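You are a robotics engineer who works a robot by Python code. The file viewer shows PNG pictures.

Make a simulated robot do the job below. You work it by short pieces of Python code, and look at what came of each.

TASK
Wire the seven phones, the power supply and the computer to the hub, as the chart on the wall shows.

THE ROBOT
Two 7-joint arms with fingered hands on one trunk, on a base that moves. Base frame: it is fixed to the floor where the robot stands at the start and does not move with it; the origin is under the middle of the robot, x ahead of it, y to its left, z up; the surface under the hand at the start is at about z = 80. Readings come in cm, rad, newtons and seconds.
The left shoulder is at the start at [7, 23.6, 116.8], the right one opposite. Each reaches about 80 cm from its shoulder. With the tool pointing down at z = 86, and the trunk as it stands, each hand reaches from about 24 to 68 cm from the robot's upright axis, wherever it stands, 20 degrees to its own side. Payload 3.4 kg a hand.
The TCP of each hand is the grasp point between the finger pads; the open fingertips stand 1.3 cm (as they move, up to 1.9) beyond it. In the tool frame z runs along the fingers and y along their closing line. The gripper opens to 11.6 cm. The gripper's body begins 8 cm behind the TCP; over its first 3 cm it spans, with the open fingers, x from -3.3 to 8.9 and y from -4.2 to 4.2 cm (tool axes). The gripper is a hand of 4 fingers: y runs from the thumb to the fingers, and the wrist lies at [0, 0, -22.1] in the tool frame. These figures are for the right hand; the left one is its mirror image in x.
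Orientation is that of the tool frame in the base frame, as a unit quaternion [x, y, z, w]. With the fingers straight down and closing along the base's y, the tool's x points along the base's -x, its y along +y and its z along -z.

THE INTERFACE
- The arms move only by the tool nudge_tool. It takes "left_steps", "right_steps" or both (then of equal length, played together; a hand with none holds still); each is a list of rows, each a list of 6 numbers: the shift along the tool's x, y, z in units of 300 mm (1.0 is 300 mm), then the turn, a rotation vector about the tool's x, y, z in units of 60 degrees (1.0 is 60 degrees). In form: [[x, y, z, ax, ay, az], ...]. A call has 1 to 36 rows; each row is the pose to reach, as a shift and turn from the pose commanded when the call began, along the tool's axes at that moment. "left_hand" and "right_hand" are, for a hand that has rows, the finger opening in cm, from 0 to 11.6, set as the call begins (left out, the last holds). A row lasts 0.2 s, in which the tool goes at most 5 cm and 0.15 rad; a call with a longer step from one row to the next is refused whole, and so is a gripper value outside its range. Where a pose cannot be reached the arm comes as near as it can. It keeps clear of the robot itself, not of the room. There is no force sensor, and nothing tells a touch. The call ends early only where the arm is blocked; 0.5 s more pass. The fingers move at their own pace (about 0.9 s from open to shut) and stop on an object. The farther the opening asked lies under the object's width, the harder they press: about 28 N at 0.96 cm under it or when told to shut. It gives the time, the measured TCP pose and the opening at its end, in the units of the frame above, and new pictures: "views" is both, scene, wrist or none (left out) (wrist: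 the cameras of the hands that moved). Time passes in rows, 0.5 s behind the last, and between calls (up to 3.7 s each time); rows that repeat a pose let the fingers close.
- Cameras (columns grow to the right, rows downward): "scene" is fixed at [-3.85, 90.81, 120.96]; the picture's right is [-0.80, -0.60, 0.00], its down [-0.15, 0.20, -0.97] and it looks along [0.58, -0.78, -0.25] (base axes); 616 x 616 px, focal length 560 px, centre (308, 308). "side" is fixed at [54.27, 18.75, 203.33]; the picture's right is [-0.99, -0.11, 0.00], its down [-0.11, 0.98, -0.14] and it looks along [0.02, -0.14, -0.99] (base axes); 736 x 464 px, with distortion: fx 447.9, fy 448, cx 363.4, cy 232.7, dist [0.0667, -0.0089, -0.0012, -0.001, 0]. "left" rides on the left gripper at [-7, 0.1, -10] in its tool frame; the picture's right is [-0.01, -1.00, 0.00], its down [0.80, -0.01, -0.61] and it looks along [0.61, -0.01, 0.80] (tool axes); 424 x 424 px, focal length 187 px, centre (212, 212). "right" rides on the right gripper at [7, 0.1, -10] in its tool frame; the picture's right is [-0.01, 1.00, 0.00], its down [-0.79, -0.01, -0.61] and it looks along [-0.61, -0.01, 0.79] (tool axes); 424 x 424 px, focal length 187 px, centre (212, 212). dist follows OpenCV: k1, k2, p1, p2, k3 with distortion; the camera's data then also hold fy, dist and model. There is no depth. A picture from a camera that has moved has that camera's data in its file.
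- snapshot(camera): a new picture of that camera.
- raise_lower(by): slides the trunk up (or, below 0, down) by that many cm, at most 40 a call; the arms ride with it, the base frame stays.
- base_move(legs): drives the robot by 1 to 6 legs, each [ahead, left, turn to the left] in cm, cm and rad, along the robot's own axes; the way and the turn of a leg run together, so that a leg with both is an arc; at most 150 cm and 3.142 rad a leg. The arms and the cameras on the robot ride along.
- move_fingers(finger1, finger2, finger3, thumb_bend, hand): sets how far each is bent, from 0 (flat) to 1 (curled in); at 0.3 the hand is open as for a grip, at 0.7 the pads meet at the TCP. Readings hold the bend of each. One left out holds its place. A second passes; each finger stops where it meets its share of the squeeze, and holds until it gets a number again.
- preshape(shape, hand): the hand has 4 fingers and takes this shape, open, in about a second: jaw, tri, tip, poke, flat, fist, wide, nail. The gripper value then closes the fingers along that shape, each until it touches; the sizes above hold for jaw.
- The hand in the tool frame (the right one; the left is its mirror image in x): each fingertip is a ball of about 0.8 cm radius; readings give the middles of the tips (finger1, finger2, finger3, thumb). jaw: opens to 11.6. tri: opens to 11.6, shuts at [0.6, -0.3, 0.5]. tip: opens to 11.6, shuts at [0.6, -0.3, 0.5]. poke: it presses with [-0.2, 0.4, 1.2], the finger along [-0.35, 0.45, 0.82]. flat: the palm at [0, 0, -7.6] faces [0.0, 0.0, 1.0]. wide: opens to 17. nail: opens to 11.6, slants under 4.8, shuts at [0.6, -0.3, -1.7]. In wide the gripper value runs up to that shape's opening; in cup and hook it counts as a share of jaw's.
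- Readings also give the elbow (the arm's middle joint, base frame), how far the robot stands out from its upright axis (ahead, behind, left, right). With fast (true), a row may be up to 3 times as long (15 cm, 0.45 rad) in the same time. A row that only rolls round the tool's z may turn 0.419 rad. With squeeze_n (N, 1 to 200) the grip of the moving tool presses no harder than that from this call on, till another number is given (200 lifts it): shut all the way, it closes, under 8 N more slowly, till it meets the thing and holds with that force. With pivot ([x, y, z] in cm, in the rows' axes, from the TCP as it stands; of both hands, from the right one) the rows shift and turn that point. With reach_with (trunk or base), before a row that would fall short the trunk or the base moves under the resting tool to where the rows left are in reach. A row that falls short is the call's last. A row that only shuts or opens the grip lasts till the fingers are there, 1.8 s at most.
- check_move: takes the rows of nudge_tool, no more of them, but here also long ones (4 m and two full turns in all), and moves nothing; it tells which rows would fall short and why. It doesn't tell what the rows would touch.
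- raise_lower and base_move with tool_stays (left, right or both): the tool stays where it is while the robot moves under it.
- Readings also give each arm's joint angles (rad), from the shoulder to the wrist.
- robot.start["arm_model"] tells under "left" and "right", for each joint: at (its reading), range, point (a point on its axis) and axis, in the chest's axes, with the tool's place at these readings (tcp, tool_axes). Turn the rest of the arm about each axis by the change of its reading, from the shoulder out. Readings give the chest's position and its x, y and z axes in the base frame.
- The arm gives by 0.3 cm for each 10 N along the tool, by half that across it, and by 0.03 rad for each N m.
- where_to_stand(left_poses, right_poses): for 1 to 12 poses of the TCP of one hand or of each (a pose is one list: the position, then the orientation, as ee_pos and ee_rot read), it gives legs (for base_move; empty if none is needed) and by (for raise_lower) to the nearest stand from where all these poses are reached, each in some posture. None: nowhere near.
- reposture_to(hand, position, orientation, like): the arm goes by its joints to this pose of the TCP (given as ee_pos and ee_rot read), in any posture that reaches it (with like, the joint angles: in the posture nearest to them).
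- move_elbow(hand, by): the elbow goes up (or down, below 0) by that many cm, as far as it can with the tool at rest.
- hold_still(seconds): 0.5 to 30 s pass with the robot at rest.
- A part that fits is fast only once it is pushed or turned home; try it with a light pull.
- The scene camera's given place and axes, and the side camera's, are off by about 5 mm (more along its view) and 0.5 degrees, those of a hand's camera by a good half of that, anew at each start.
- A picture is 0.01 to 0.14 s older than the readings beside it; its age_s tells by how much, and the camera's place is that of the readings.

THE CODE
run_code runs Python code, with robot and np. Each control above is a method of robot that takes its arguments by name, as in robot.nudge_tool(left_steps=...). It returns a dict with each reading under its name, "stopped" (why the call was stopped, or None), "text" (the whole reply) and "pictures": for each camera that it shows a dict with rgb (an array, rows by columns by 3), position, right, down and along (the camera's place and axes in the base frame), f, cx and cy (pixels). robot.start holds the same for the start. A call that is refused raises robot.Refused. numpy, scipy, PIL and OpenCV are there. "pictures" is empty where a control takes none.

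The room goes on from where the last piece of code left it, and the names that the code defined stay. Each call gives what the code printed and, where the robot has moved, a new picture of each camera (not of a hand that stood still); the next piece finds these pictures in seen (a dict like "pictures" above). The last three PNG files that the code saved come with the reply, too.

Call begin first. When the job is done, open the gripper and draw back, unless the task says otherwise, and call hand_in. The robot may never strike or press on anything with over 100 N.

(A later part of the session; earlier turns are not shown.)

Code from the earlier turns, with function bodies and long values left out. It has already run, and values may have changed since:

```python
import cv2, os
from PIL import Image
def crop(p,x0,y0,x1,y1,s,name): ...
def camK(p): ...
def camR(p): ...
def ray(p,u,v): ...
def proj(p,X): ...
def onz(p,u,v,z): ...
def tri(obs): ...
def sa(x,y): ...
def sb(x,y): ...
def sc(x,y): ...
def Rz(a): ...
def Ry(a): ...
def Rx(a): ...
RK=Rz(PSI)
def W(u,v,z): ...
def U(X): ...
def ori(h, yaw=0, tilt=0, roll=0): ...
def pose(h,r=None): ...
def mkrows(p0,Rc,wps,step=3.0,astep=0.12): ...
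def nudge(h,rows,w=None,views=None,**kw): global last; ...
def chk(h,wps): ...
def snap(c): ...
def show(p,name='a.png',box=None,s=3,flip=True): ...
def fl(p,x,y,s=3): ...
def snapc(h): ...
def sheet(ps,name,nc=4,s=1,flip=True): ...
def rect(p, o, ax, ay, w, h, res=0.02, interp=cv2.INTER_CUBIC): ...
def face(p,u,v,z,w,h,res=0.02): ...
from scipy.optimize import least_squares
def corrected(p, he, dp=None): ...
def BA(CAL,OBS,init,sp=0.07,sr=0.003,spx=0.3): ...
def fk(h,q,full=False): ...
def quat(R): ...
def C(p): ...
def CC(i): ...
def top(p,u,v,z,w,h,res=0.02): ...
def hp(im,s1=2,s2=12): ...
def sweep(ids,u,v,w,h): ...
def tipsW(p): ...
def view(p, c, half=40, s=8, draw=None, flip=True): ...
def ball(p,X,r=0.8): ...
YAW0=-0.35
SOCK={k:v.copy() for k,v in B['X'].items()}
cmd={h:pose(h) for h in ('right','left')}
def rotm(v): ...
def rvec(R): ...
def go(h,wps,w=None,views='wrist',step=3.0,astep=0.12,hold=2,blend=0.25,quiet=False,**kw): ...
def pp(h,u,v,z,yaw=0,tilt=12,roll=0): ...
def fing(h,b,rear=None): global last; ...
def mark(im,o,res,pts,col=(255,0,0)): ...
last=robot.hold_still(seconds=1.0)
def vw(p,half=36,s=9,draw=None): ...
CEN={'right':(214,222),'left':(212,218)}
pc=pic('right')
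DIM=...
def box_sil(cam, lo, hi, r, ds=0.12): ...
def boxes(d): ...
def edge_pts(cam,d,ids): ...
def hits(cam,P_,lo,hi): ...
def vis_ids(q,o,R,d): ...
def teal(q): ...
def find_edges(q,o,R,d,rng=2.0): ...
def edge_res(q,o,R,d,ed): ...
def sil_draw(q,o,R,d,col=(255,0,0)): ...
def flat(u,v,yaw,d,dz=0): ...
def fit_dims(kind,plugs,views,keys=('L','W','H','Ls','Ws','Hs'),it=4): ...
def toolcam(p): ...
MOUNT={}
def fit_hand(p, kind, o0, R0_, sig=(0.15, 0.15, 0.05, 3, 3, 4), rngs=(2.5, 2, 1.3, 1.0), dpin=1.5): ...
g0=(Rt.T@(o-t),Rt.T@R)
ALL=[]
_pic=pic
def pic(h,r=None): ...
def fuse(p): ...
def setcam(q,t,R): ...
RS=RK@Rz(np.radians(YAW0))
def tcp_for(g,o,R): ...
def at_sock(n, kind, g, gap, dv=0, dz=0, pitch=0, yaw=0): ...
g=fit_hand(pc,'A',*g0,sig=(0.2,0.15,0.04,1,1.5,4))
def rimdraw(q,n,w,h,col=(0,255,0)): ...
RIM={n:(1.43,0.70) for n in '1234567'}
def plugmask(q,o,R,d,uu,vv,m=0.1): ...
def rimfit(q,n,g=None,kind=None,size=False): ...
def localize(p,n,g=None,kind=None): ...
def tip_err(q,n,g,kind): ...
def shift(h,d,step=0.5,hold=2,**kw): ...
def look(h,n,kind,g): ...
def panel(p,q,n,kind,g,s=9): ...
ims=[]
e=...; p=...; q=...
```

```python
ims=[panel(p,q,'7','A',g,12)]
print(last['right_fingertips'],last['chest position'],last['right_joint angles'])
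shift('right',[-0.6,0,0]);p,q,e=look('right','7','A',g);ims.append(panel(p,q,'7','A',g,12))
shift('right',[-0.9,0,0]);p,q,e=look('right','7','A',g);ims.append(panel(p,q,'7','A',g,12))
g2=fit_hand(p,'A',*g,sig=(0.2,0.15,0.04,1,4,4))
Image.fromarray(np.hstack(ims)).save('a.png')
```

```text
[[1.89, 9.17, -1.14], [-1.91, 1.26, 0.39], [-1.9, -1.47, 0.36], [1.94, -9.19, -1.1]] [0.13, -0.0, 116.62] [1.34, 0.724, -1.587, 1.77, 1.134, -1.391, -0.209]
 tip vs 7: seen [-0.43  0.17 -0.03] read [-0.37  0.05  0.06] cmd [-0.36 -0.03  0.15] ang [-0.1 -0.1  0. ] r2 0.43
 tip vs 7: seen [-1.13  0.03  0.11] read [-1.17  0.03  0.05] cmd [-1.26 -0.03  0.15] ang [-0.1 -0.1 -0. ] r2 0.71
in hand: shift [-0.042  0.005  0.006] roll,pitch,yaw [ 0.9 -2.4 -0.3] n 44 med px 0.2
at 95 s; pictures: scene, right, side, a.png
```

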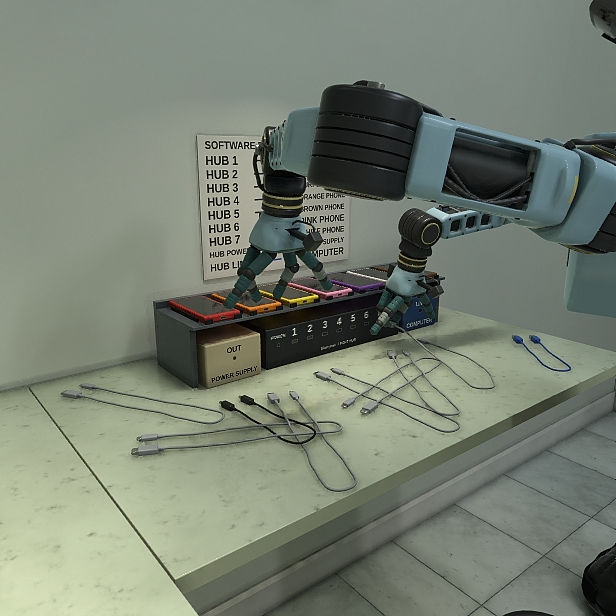

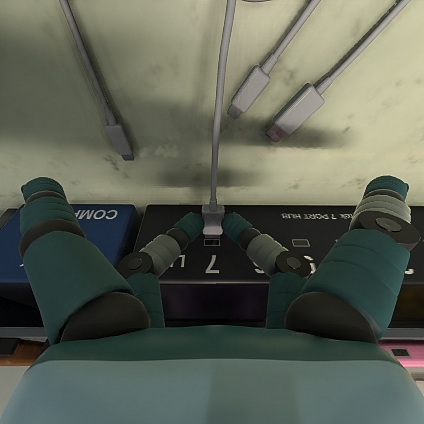

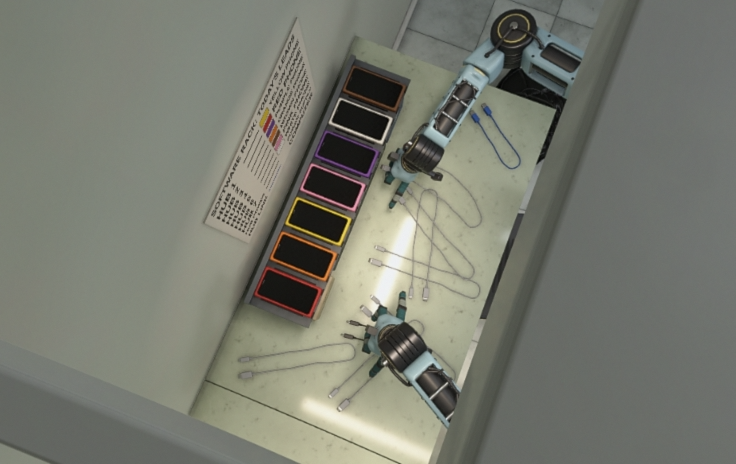

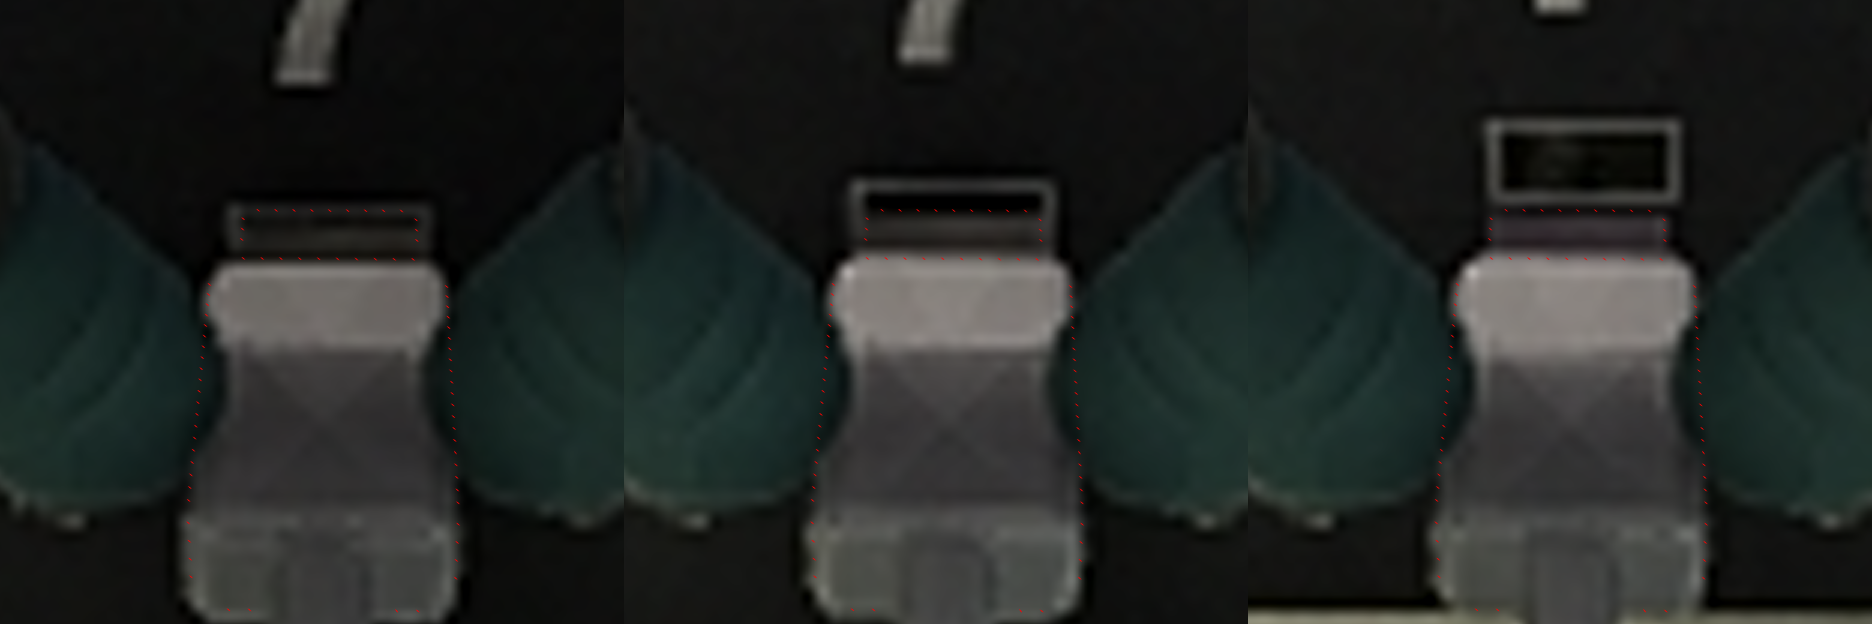

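```python
fing('left',0.32,0.32);last=robot.hold_still(seconds=0.7)
cmd['left']=pose('left')
wps=[(W(46,22,97),ori('left',-85,30)),(W(48.5,14,88),ori('left',-85,35)),(W(48.7,11.5,84.6),ori('left',-85,35))]
print(chk('left',wps))
r=go('left',wps[:2])
print(r['text'])
```

```text
left tips [1.87 6.25 0.43] [ 1.91 -6.28  0.51] gap 10.93 bend [0.32, 0.32, 0.32, 0.33]
every row is in reach
left fingertips at the last pose, as now bent (base frame): [[44.1, 0.4, 83.1], [43.7, -2.7, 85.3], [56.1, -5.0, 85.3], [56.6, -1.9, 83.2]]
left pinch [48.818 12.31  88.761] err [0.158 0.146 0.08 ] deg [-0.02 -0.12  0.  ]
t: 101.6
left_ee_pos: [50.67, 0.54, 88.08]
left_ee_rot: [-0.609, 0.734, -0.193, -0.231]
left_gripper_width: 11.18
left_shape: fingers
left_bend: [0.32, 0.32, 0.32, 0.33]
left_fingertips: [[-1.91, 6.42, 0.44], [1.87, 6.25, 0.43], [1.91, -6.28, 0.51], [-1.96, -6.29, 0.54]]
left_joint angles: [1.428, 0.513, -1.693, 1.396, 2.018, -0.997, -2.642]
left_elbow: [32.0, 34.48, 113.1]
right_ee_pos: [49.79, -15.82, 85.27]
right_ee_rot: [0.13, 0.985, -0.017, 0.115]
right_gripper_width: 16.84
right_shape: fingers
right_bend: [0.0, 0.67, 0.66, 0.01]
right_fingertips: [[1.89, 9.17, -1.14], [-1.91, 1.26, 0.39], [-1.9, -1.47, 0.36], [1.94, -9.19, -1.1]]
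right_joint angles: [1.332, 0.74, -1.59, 1.829, 1.117, -1.403, -0.166]
right_elbow: [28.5, -39.82, 111.57]
left joints allow a turn about the tool's z of: [0.349, -5.934]
trunk travel left (down, up): [-67.1, 26.9]
robot x, y, heading: [-0.04, -0.03, 0.003]
stands out: [58.3, 26.3, 41.4, 46.2]
chest position: [0.32, -0.02, 116.81]
chest axes: [[1.0, 0.0, -0.0033], [0.0, 1.0, 0.0003], [0.0033, -0.0003, 1.0]]
at 102 s; pictures: scene, left, side
```

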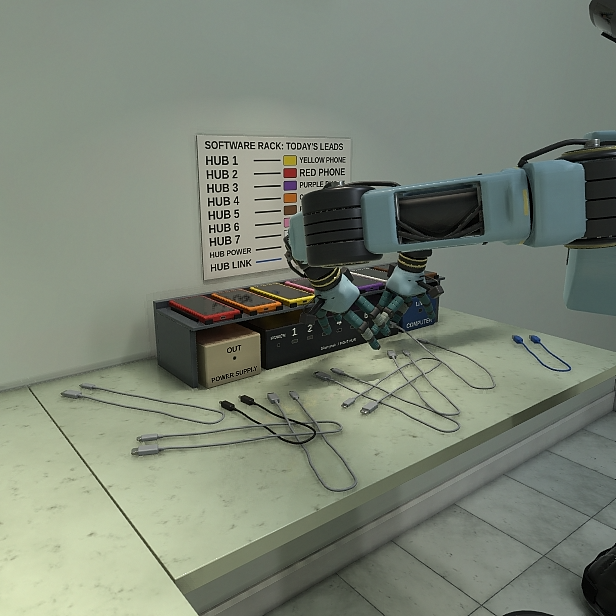

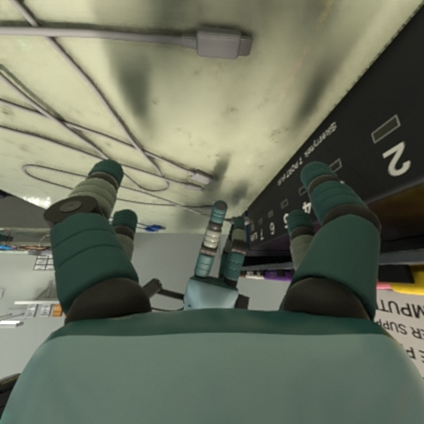

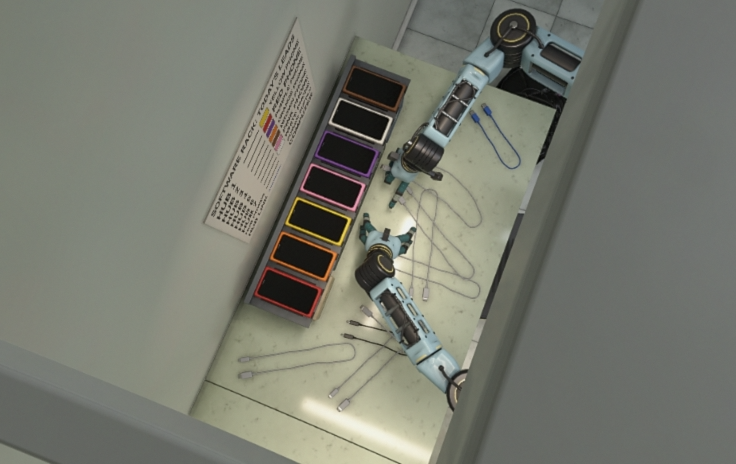

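```python
r=go('left',(W(48.5,11.0,84.6),ori('left',-83,35)),step=1.5)
pl=pic('left');ql=fuse(pl)
r=shift('right',[0,0,0]);p,q,e=look('right','7','A',g)
def side_panel(ql,q,n,kind,g,half=24,s=14):
    t,Rt=q['tcp'];o,R=t+Rt@g[0],Rt@g[1]
    c=proj(ql,o)[0].round()
    return np.hstack([view(ql,c,half,s),view(ql,c,half,s,sil_draw(ql,o,R,DIM[kind])+rimdraw(ql,n,*RIM[n]))])
Image.fromarray(side_panel(ql,q,'7','A',g)).save('a.png')
```

```text
left pinch [48.864  9.167 85.373] err [ 0.145 -0.003  0.09 ] deg [-0.08  0.03 -0.17]
 tip vs 7: seen [-1.22 -0.02  0.12] read [-1.22 -0.09  0.11] cmd [-1.26 -0.03  0.15] ang [-0.1 -0.  -0. ] r2 0.81
at 104 s; pictures: scene, left, side, a.png
```

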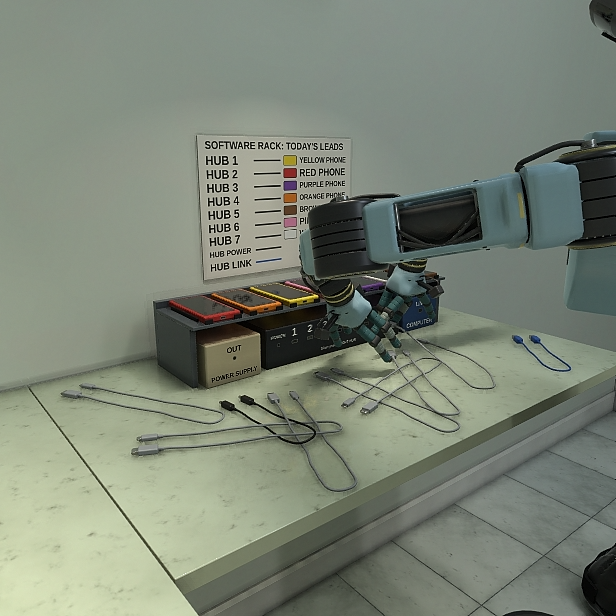

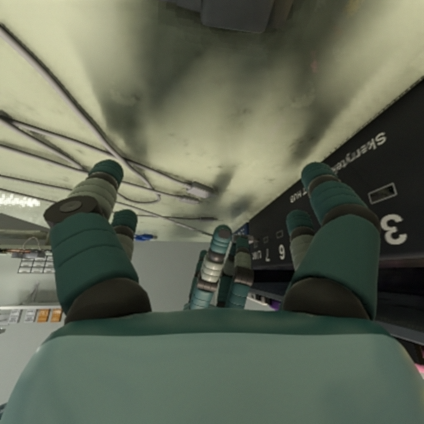

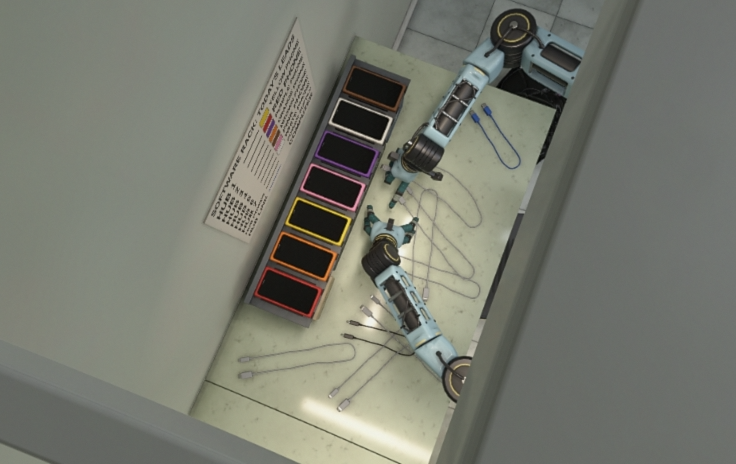

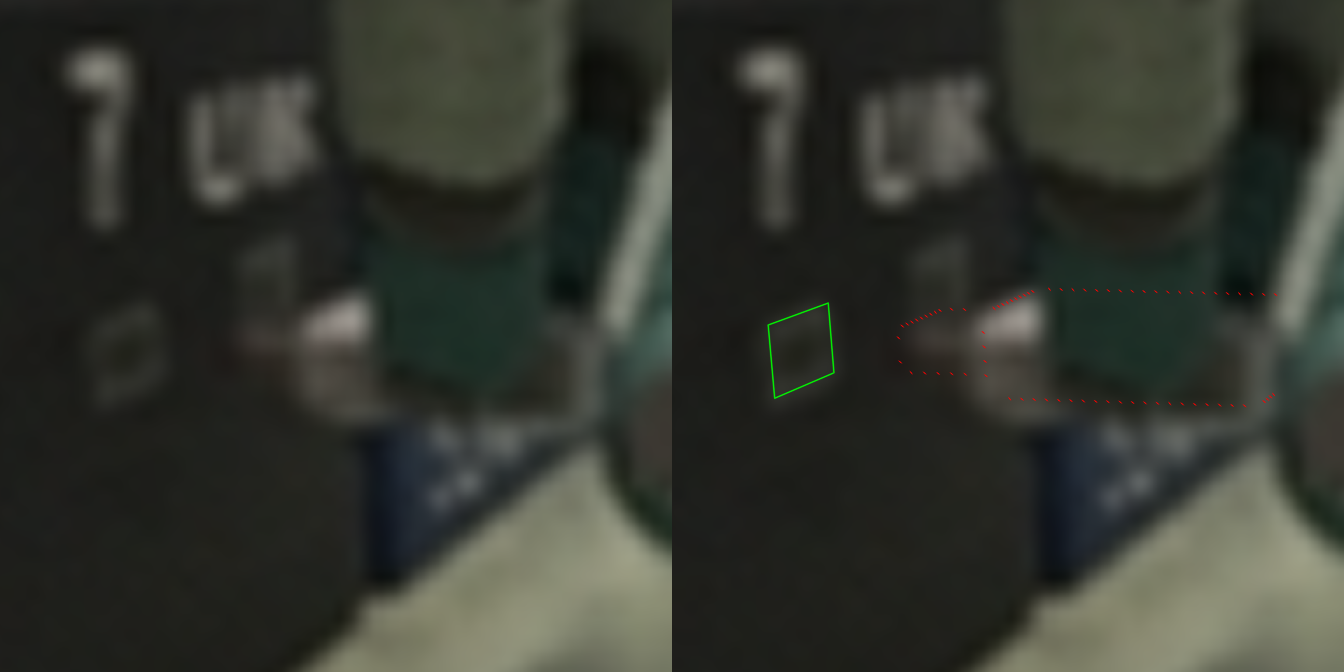

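```python
def sideview(c,half=20,s=11,gain=1.8):
    p=robot.snapshot(camera='left')['pictures']['left']
    im=view(p,c,half,s);return np.clip(im.astype(float)*gain,0,255).astype(np.uint8)
def bright(im,g=0.65): return (255*(im/255.)**g).astype(np.uint8)
cS=proj(ql,W(*SOCK['7']))[0].round()+[-8,0]
RIM.update({n:(1.40,0.66) for n in '1234567'})
top_,bot_=[],[]
for du in (0.7,0.4,0.2,0.2):
    shift('right',[du,0,0]);p,q,e=look('right','7','A',g)
    top_.append(bright(view(q,(214,230),20,11)));bot_.append(sideview(cS))
Image.fromarray(np.vstack([np.hstack(top_),np.hstack(bot_)])).save('a.png')
```

```text
tip vs 7: seen [-0.45 -0.   -0.01] read [-0.46  0.02 -0.03] cmd [-0.56 -0.03  0.15] ang [-0.1 -0.1 -0.1] r2 0.94
 tip vs 7: seen [-0.25 -0.08  0.09] read [-0.22 -0.01  0.14] cmd [-0.16 -0.03  0.15] ang [-0.  -0.1 -0.1] r2 0.78
 tip vs 7: seen [-0.12  0.17 -0.14] read [-0.03  0.09  0.01] cmd [ 0.04 -0.03  0.15] ang [-0.1 -0.1 -0.1] r2 0.33
 tip vs 7: seen [ 0.07  0.12 -0.01] read [0.08 0.16 0.01] cmd [ 0.24 -0.03  0.15] ang [-0.1 -0.1 -0.1] r2 0.32
at 107 s; pictures: scene, right, side, a.png
```

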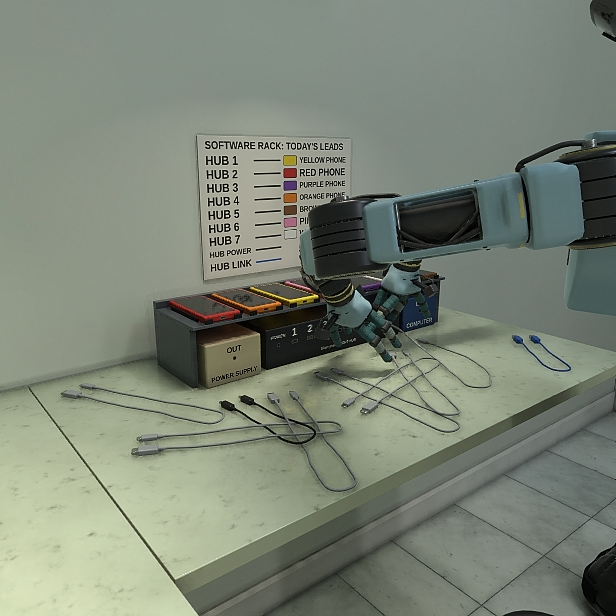

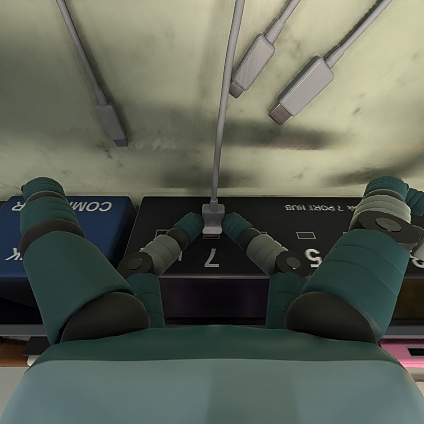

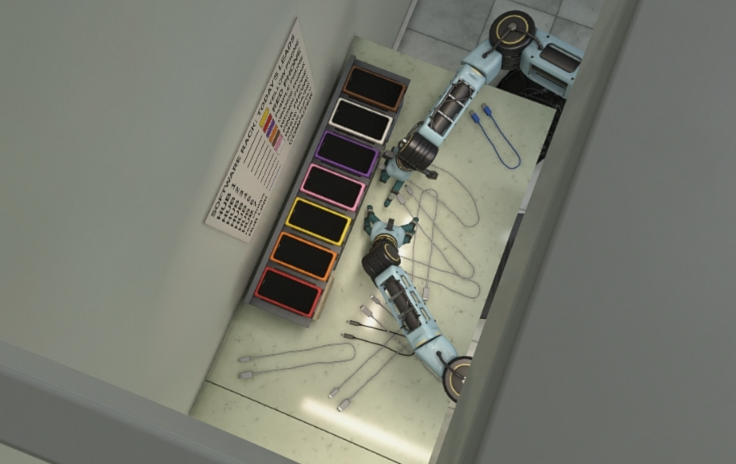

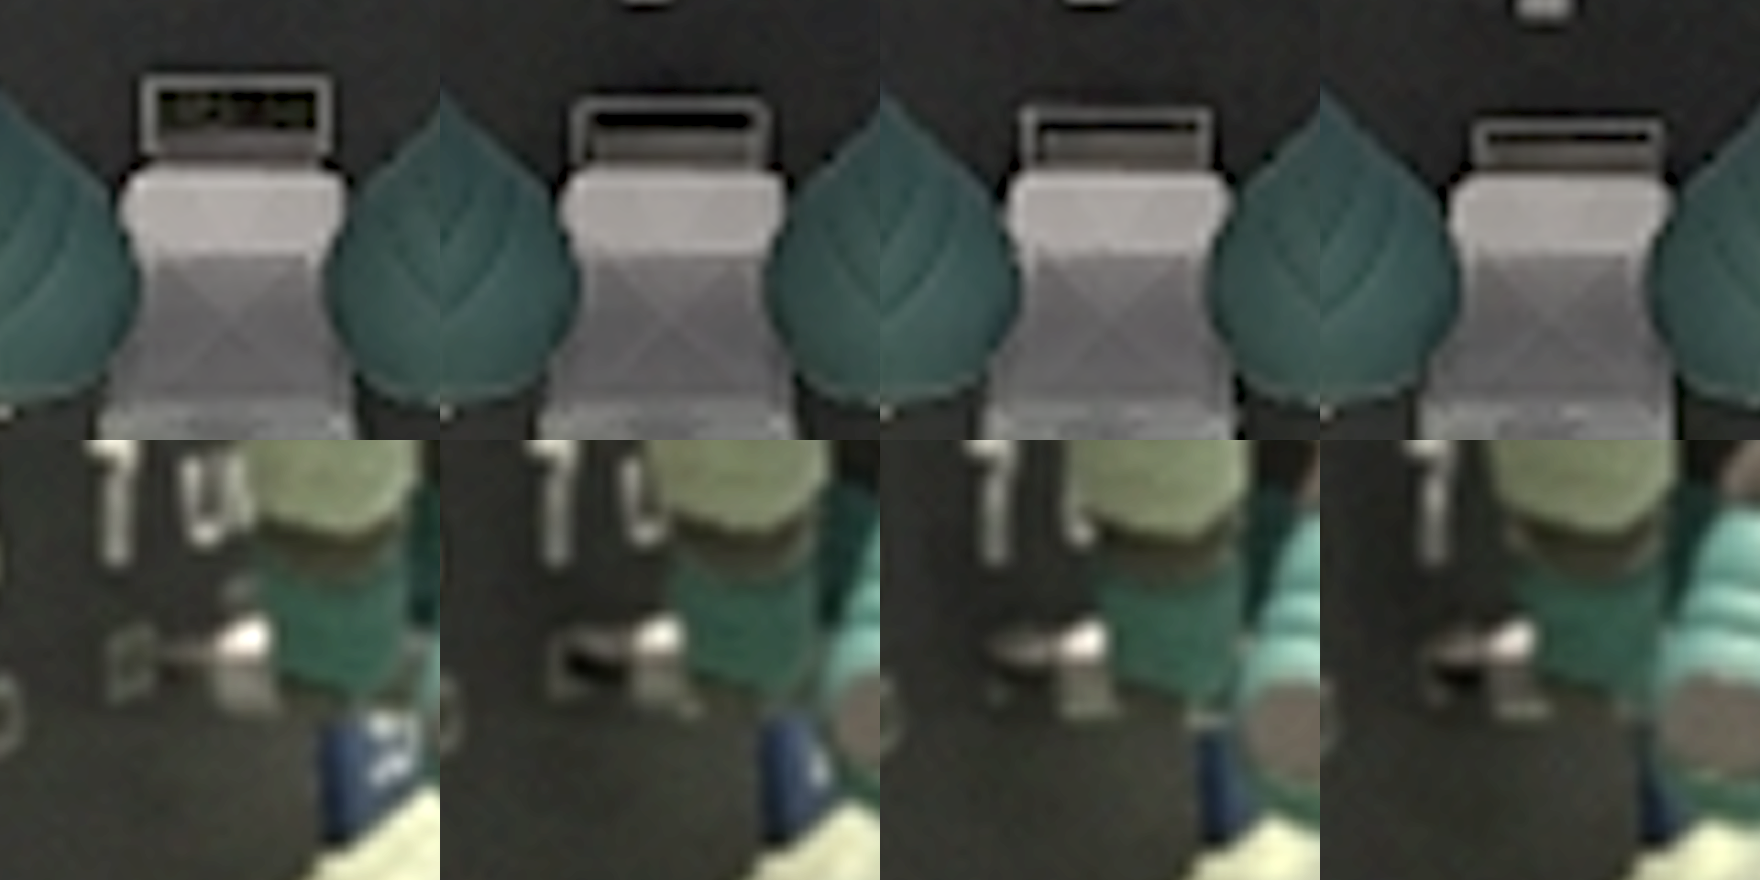

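```python
def patch(q,n,box,res=0.02,pad=0):
    v0,v1,z0,z1=box;s=SOCK[n]
    return face(q,s[0],s[1]+(v0+v1)/2,s[2]+(z0+z1)/2,v1-v0+2*pad,z1-z0+2*pad,res).astype(np.float32)
def match(q,n,ref,box,res=0.02,pad=0.4):
    im=patch(q,n,box,res,pad);m=cv2.matchTemplate(im,ref,cv2.TM_CCOEFF_NORMED)
    j,i=np.unravel_index(m.argmax(),m.shape);c=(m.shape[0]-1)/2
    def sub(a,b,c_): return 0.5*(a-c_)/(a-2*b+c_)
    di=sub(*m[j,i-1:i+2]) if 0<i<m.shape[1]-1 else 0;dj=sub(*m[j-1:j+2,i]) if 0<j<m.shape[0]-1 else 0
    return np.array([-(i+di-(m.shape[1]-1)/2)*res,-(j+dj-c)*res]),float(m.max())
def relocate(q,n,x):
    c=W(*SOCK[n]);e=RS@np.array([0,x[0],x[1]]);d=c-q['position'];d/=np.linalg.norm(d);e-=d*(d@e)
    return setcam(q,q['tcp'][0]-e,q['tcp'][1])
shift('right',[-1.5,0,0]);p,q,e=look('right','7','A',g)
BOX=(-1.0,1.0,0.7,3.0);ref=patch(q,'7',BOX)
def track(h,n,kind,g,tag=''):
    p=pic(h);q0=fuse(p);qc=setcam(q0,*cmd[h]);x,sc_=match(qc,n,ref,BOX)
    e0,_=tip_err(q0,n,g,kind);ec,_=tip_err(qc,n,g,kind)
    print(tag,'cmd',ec.round(2),'read-cmd',(e0-ec).round(2),'img-cmd (v,z at cmd u)',(-x).round(3),round(sc_,2));return p,qc,x
for d in [(0,0,0)]*4+[(0,.05,0)]*3+[(0,-.05,0)]*3+[(0,0,.05)]*3+[(0,0,-.05)]*3+[(0.2,0,0)]*3+[(-.2,0,0)]*3:
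    shift('right',d);track('right','7','A',g)
```

```text
tip vs 7: seen [-1.34  0.04  0.11] read [-1.33  0.1   0.13] cmd [-1.26 -0.03  0.15] ang [-0.1  0.  -0. ] r2 0.91
 cmd [-1.26 -0.03  0.15] read-cmd [-0.08  0.15 -0.  ] img-cmd (v,z at cmd u) [ 0.137 -0.074] 0.99
 cmd [-1.26 -0.03  0.15] read-cmd [-0.08  0.15 -0.  ] img-cmd (v,z at cmd u) [ 0.136 -0.075] 0.99
 cmd [-1.26 -0.03  0.15] read-cmd [-0.08  0.15 -0.  ] img-cmd (v,z at cmd u) [ 0.134 -0.075] 0.99
 cmd [-1.26 -0.03  0.15] read-cmd [-0.08  0.15 -0.  ] img-cmd (v,z at cmd u) [ 0.135 -0.075] 0.99
 cmd [-1.26  0.02  0.15] read-cmd [-0.08  0.1  -0.01] img-cmd (v,z at cmd u) [ 0.085 -0.073] 0.99
 cmd [-1.26  0.07  0.15] read-cmd [-0.08  0.05 -0.  ] img-cmd (v,z at cmd u) [ 0.034 -0.075] 0.99
 cmd [-1.26  0.12  0.15] read-cmd [ 0.01  0.09 -0.11] img-cmd (v,z at cmd u) [ 0.026 -0.094] 0.97
 cmd [-1.26  0.07  0.15] read-cmd [ 0.    0.15 -0.11] img-cmd (v,z at cmd u) [ 0.097 -0.131] 0.95
 cmd [-1.26  0.02  0.15] read-cmd [ 0.09  0.04 -0.15] img-cmd (v,z at cmd u) [ 0.073 -0.076] 0.99
 cmd [-1.26 -0.03  0.15] read-cmd [-0.08  0.05 -0.05] img-cmd (v,z at cmd u) [ 0.03  -0.076] 0.99
 cmd [-1.26 -0.03  0.2 ] read-cmd [ 0.09  0.05 -0.02] img-cmd (v,z at cmd u) [ 0.002 -0.078] 0.96
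 cmd [-1.26 -0.03  0.25] read-cmd [ 0.07  0.05 -0.03] img-cmd (v,z at cmd u) [ 0.002 -0.088] 0.99
 cmd [-1.26 -0.03  0.3 ] read-cmd [ 0.06  0.05 -0.05] img-cmd (v,z at cmd u) [ 0.059 -0.067] 0.98
 cmd [-1.26 -0.03  0.25] read-cmd [0.04 0.02 0.03] img-cmd (v,z at cmd u) [ 0.044 -0.007] 0.99
 cmd [-1.26 -0.03  0.2 ] read-cmd [-0.04  0.12 -0.01] img-cmd (v,z at cmd u) [ 0.111 -0.042] 0.99
 cmd [-1.26 -0.03  0.15] read-cmd [ 0.05  0.05 -0.1 ] img-cmd (v,z at cmd u) [ 0.001 -0.074] 0.99
 cmd [-1.06 -0.03  0.15] read-cmd [-0.04  0.11 -0.07] img-cmd (v,z at cmd u) [-0.001 -0.131] 0.97
 cmd [-0.86 -0.03  0.15] read-cmd [-0.04  0.05  0.04] img-cmd (v,z at cmd u) [ 0.034 -0.072] 0.98
 cmd [-0.66 -0.03  0.15] read-cmd [-0.03  0.08  0.  ] img-cmd (v,z at cmd u) [-0.008 -0.048] 0.98
 cmd [-0.86 -0.03  0.15] read-cmd [ 0.02 -0.04 -0.01] img-cmd (v,z at cmd u) [-0.002 -0.066] 0.99
 cmd [-1.06 -0.03  0.15] read-cmd [ 0.05 -0.02  0.  ] img-cmd (v,z at cmd u) [-0.06   0.013] 0.99
 cmd [-1.26 -0.03  0.15] read-cmd [-0.07  0.04 -0.1 ] img-cmd (v,z at cmd u) [-0.029 -0.077] 0.99
at 124 s; pictures: scene, right, side
```

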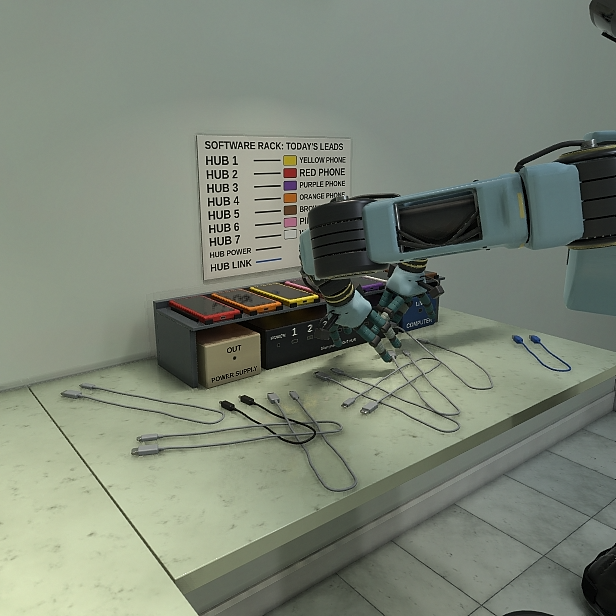

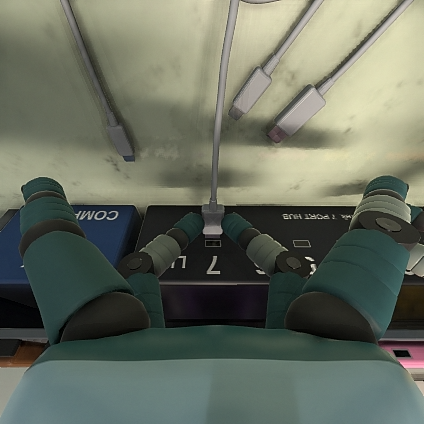

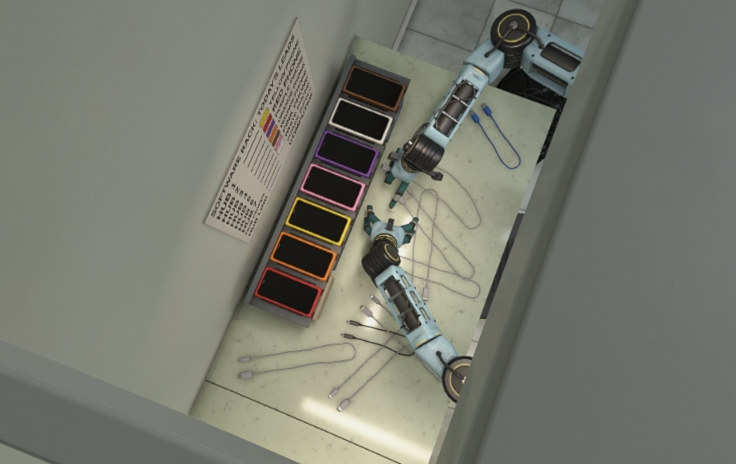

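```python
def path(h,offs,hold=1,**kw):
    t,R=cmd[h];return go(h,[(t+RS@np.array(d,float),R) for d in offs],step=5,hold=hold,blend=0,quiet=True,**kw)
def wiggle(du,rad,n=16,per=8,radz=None):
    radz=rad if radz is None else radz
    o=[(du*min(1,(i+1)/n),rad*np.sin(2*np.pi*i/per),radz*np.cos(2*np.pi*i/per)) for i in range(n)]
    return o+[(du,0,0)]
top_,bot_=[],[]
def rec():
    p,qc,x=track('right','7','A',g);top_.append(bright(view(qc,(214,230),20,11)));bot_.append(sideview(cS))
shift('right',[1.06,-0.015,0]);rec()
path('right',wiggle(0.3,0.13));rec()
path('right',wiggle(0.15,0.16));rec()
Image.fromarray(np.vstack([np.hstack(top_),np.hstack(bot_)])).save('a.png')
```

```text
cmd [-0.2  -0.04  0.15] read-cmd [ 0.01  0.08 -0.02] img-cmd (v,z at cmd u) [ 0.062 -0.101] 0.97
 cmd [ 0.1  -0.04  0.15] read-cmd [-0.   -0.   -0.08] img-cmd (v,z at cmd u) [-0.037 -0.059] 0.99
 cmd [ 0.25 -0.04  0.15] read-cmd [ 0.07  0.01 -0.06] img-cmd (v,z at cmd u) [-0.028 -0.062] 0.97
at 133 s; pictures: scene, right, side, a.png
```

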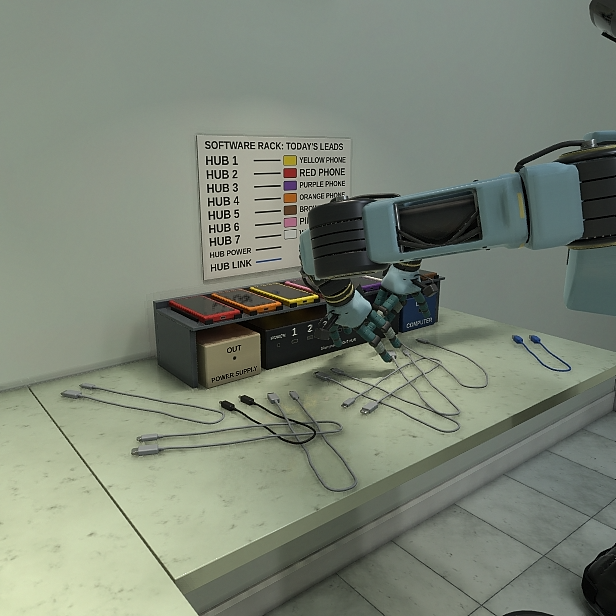

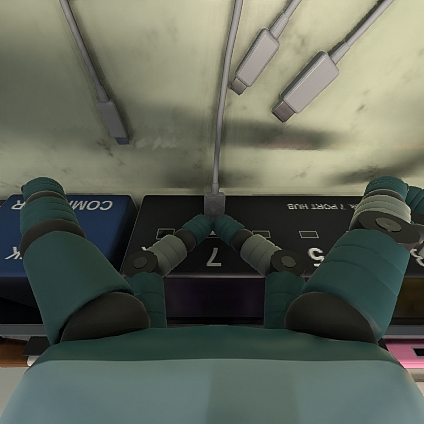

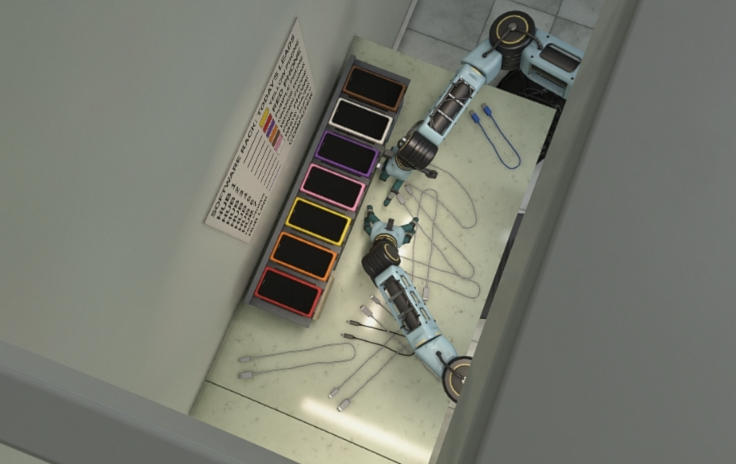

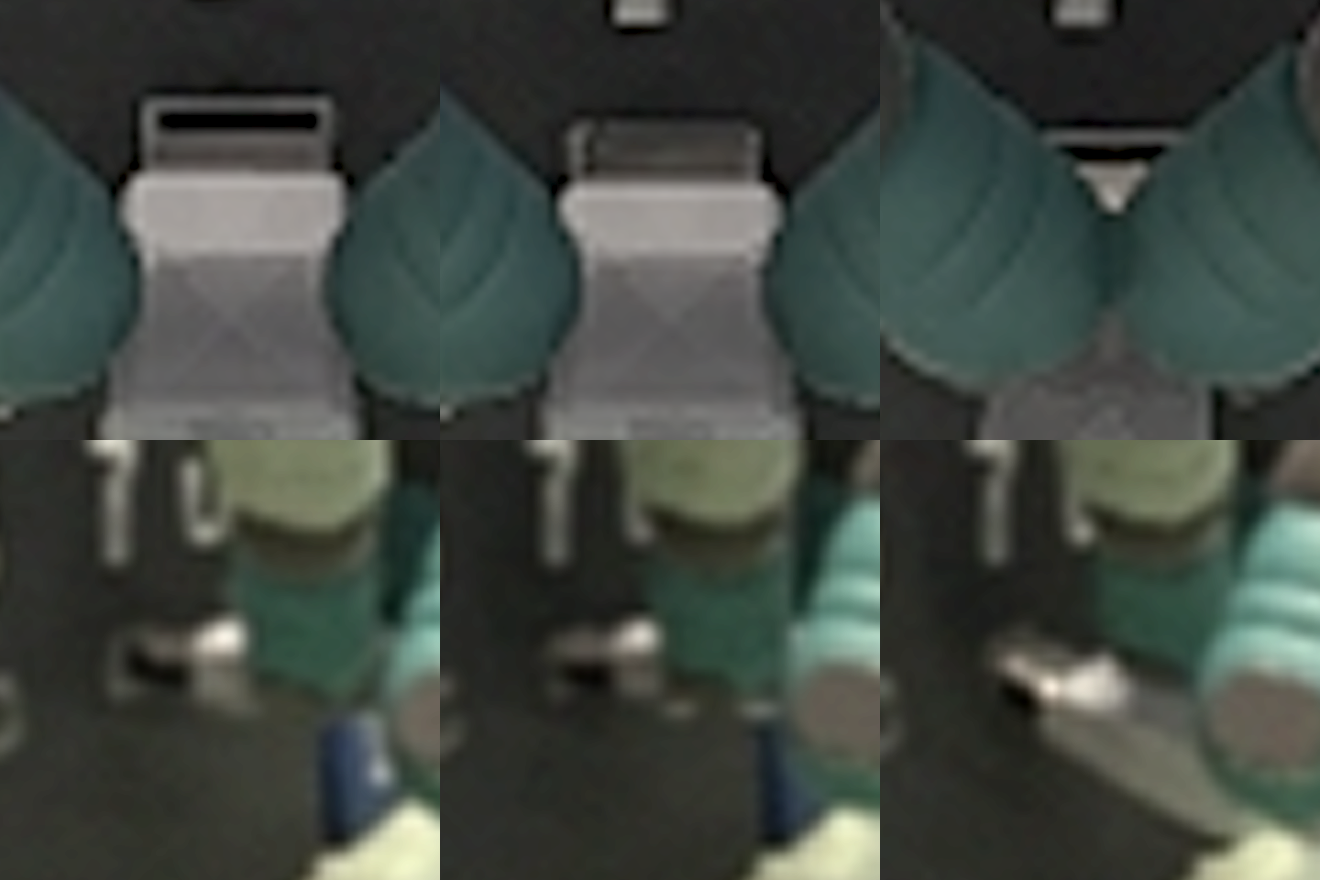

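```python
print(last['right_fingertips'])
fing('right',0.6)
r=shift('right',[0,0,0]);p,qc,x=track('right','7','A',g)
Image.fromarray(np.hstack([bright(view(qc,(214,215),34,10)),sideview(cS+[-8,-5],28.34,12)[:680,:680]])).save('a.png')
```

```text
[[1.89, 9.17, -1.14], [-1.86, 0.68, 0.23], [-1.94, -0.74, 0.17], [1.94, -9.19, -1.1]]
right tips [-1.95  2.19  0.53] [-1.92 -2.2   0.45] gap 2.79 bend [0.0, 0.6, 0.6, 0.01]
 cmd [ 0.25 -0.04  0.15] read-cmd [ 0.04  0.01 -0.06] img-cmd (v,z at cmd u) [-0.013 -0.127] 0.99
at 134 s; pictures: scene, side, a.png
```

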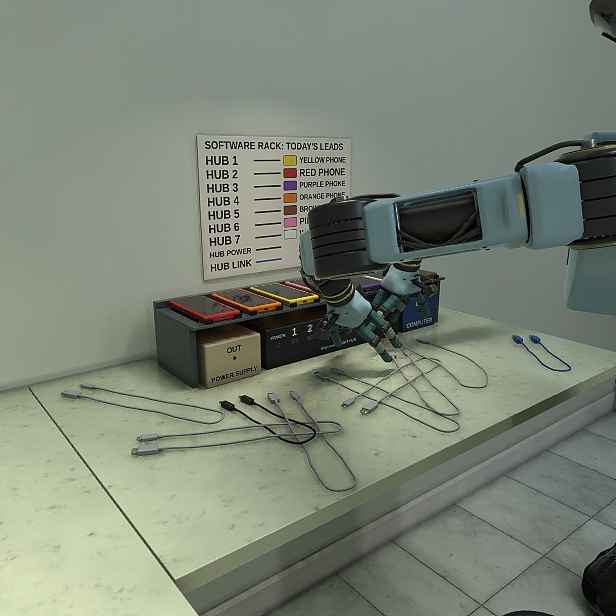

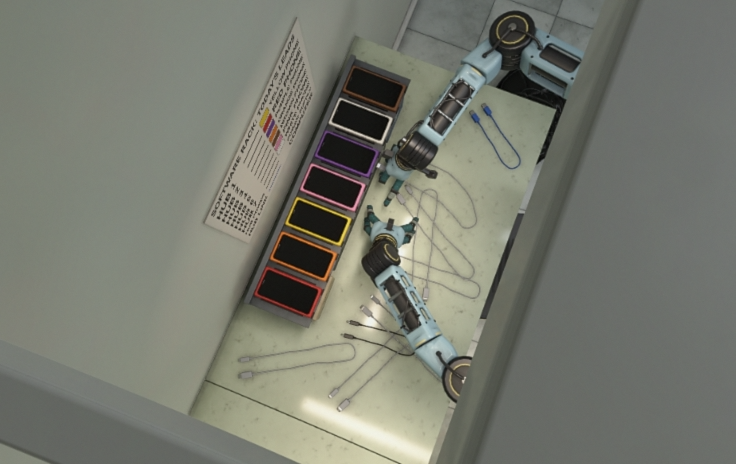

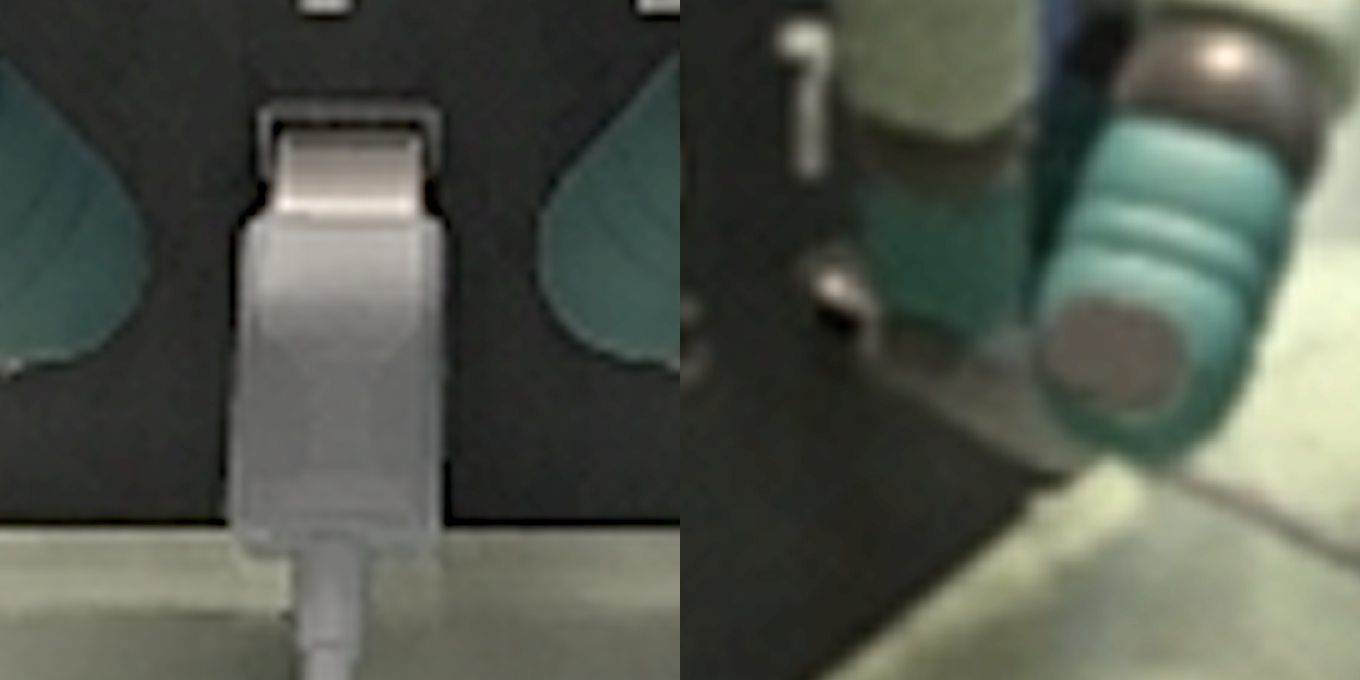

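```python
q=relocate(fuse(p),'7',match(fuse(p),'7',ref,BOX)[0])
def to_tool(q,o,R): t,Rt=q['tcp'];return (Rt.T@(o-t),Rt.T@R)
def to_world(q,g): t,Rt=q['tcp'];return (t+Rt@g[0],Rt@g[1])
Rp=RS@Ry(np.radians(-28));op=W(*SOCK['7'])+RS@np.array([-0.05,0,-0.05])-Rp[:,0]*0.87
gg=fit_hand(p,'A',*to_tool(q,op,Rp),sig=(0.15,0.15,0.1,3,8,4),dpin=-0.87,rngs=(3,2.5,2,1.3,1))
op,Rp=to_world(q,gg);print(tip_err(q,'7',gg,'A'))
pl2=robot.snapshot(camera='left')['pictures']['left'];ql2=dict(ql);ql2['rgb']=pl2['rgb']
Image.fromarray(np.hstack([bright(view(q,(214,215),34,10,sil_draw(q,op,Rp,DIM['A']))),bright(view(ql2,cS+[-8,-5],34,10,sil_draw(ql2,op,Rp,DIM['A'])))])).save('a.png')
```

```text
in hand: shift [-0.009 -0.015 -0.13 ] roll,pitch,yaw [-2.8 12.  -0.9] n 75 med px 0.14
(array([ 0.003, -0.015, -0.169]), array([ -2.49 , -16.013,  -1.535]))
at 134 s; pictures: a.png
```

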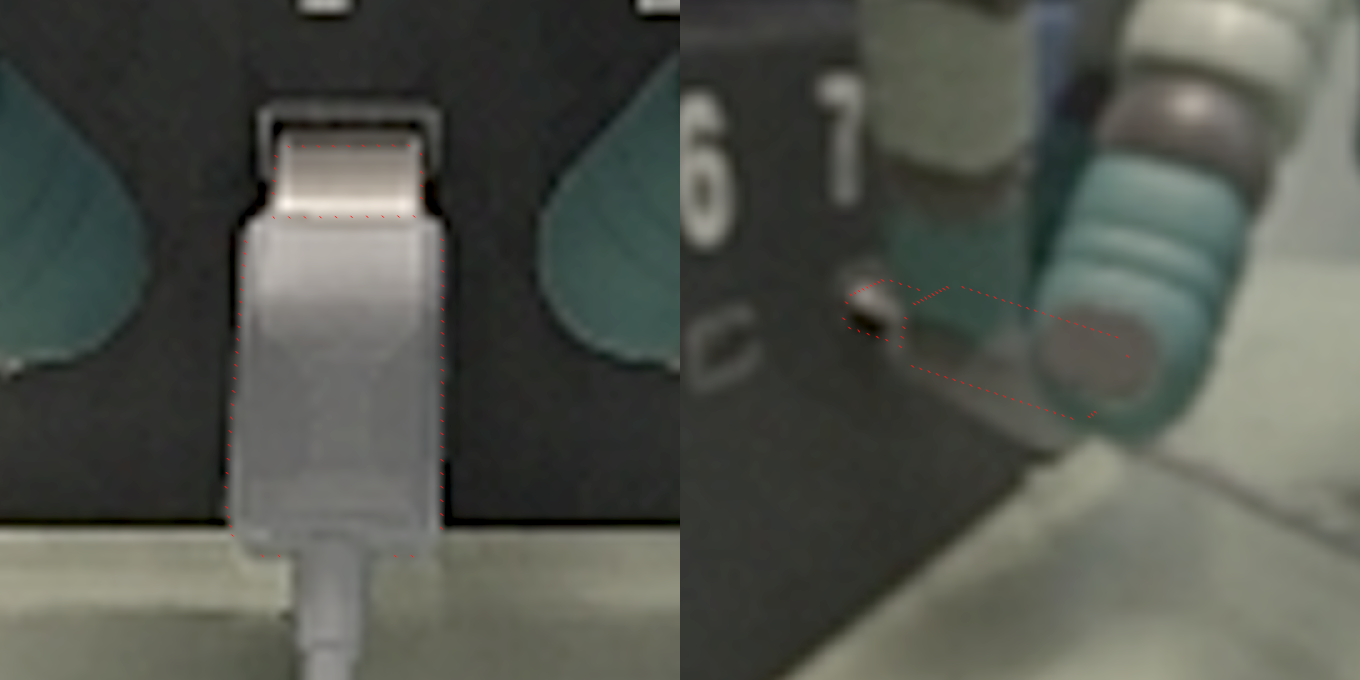

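```python
pLean=(q,ql2)
PV=[]
for (u,v,z,yaw,tilt) in [(48.3,17,84.6,-85,35),(48.3,14,84.6,-85,15),(48.3,16,86,-85,0)]:
    if v<15 : continue
    r=go('left',(W(u,v,z),ori('left',yaw,tilt)),step=1.5);PV.append(fuse(pic('left')))
Image.fromarray(np.hstack([view(q_,(212,100),100,4) for q_ in PV])).save('a.png')
```

```text
left pinch [48.637 15.2   85.308] err [0.175 0.033 0.02 ] deg [-0.23  0.03  0.03]
left pinch [48.607 14.091 85.484] err [ 0.136 -0.016 -0.02 ] deg [-0.07 -0.51  0.05]
at 138 s; pictures: scene, left, side, a.png
```

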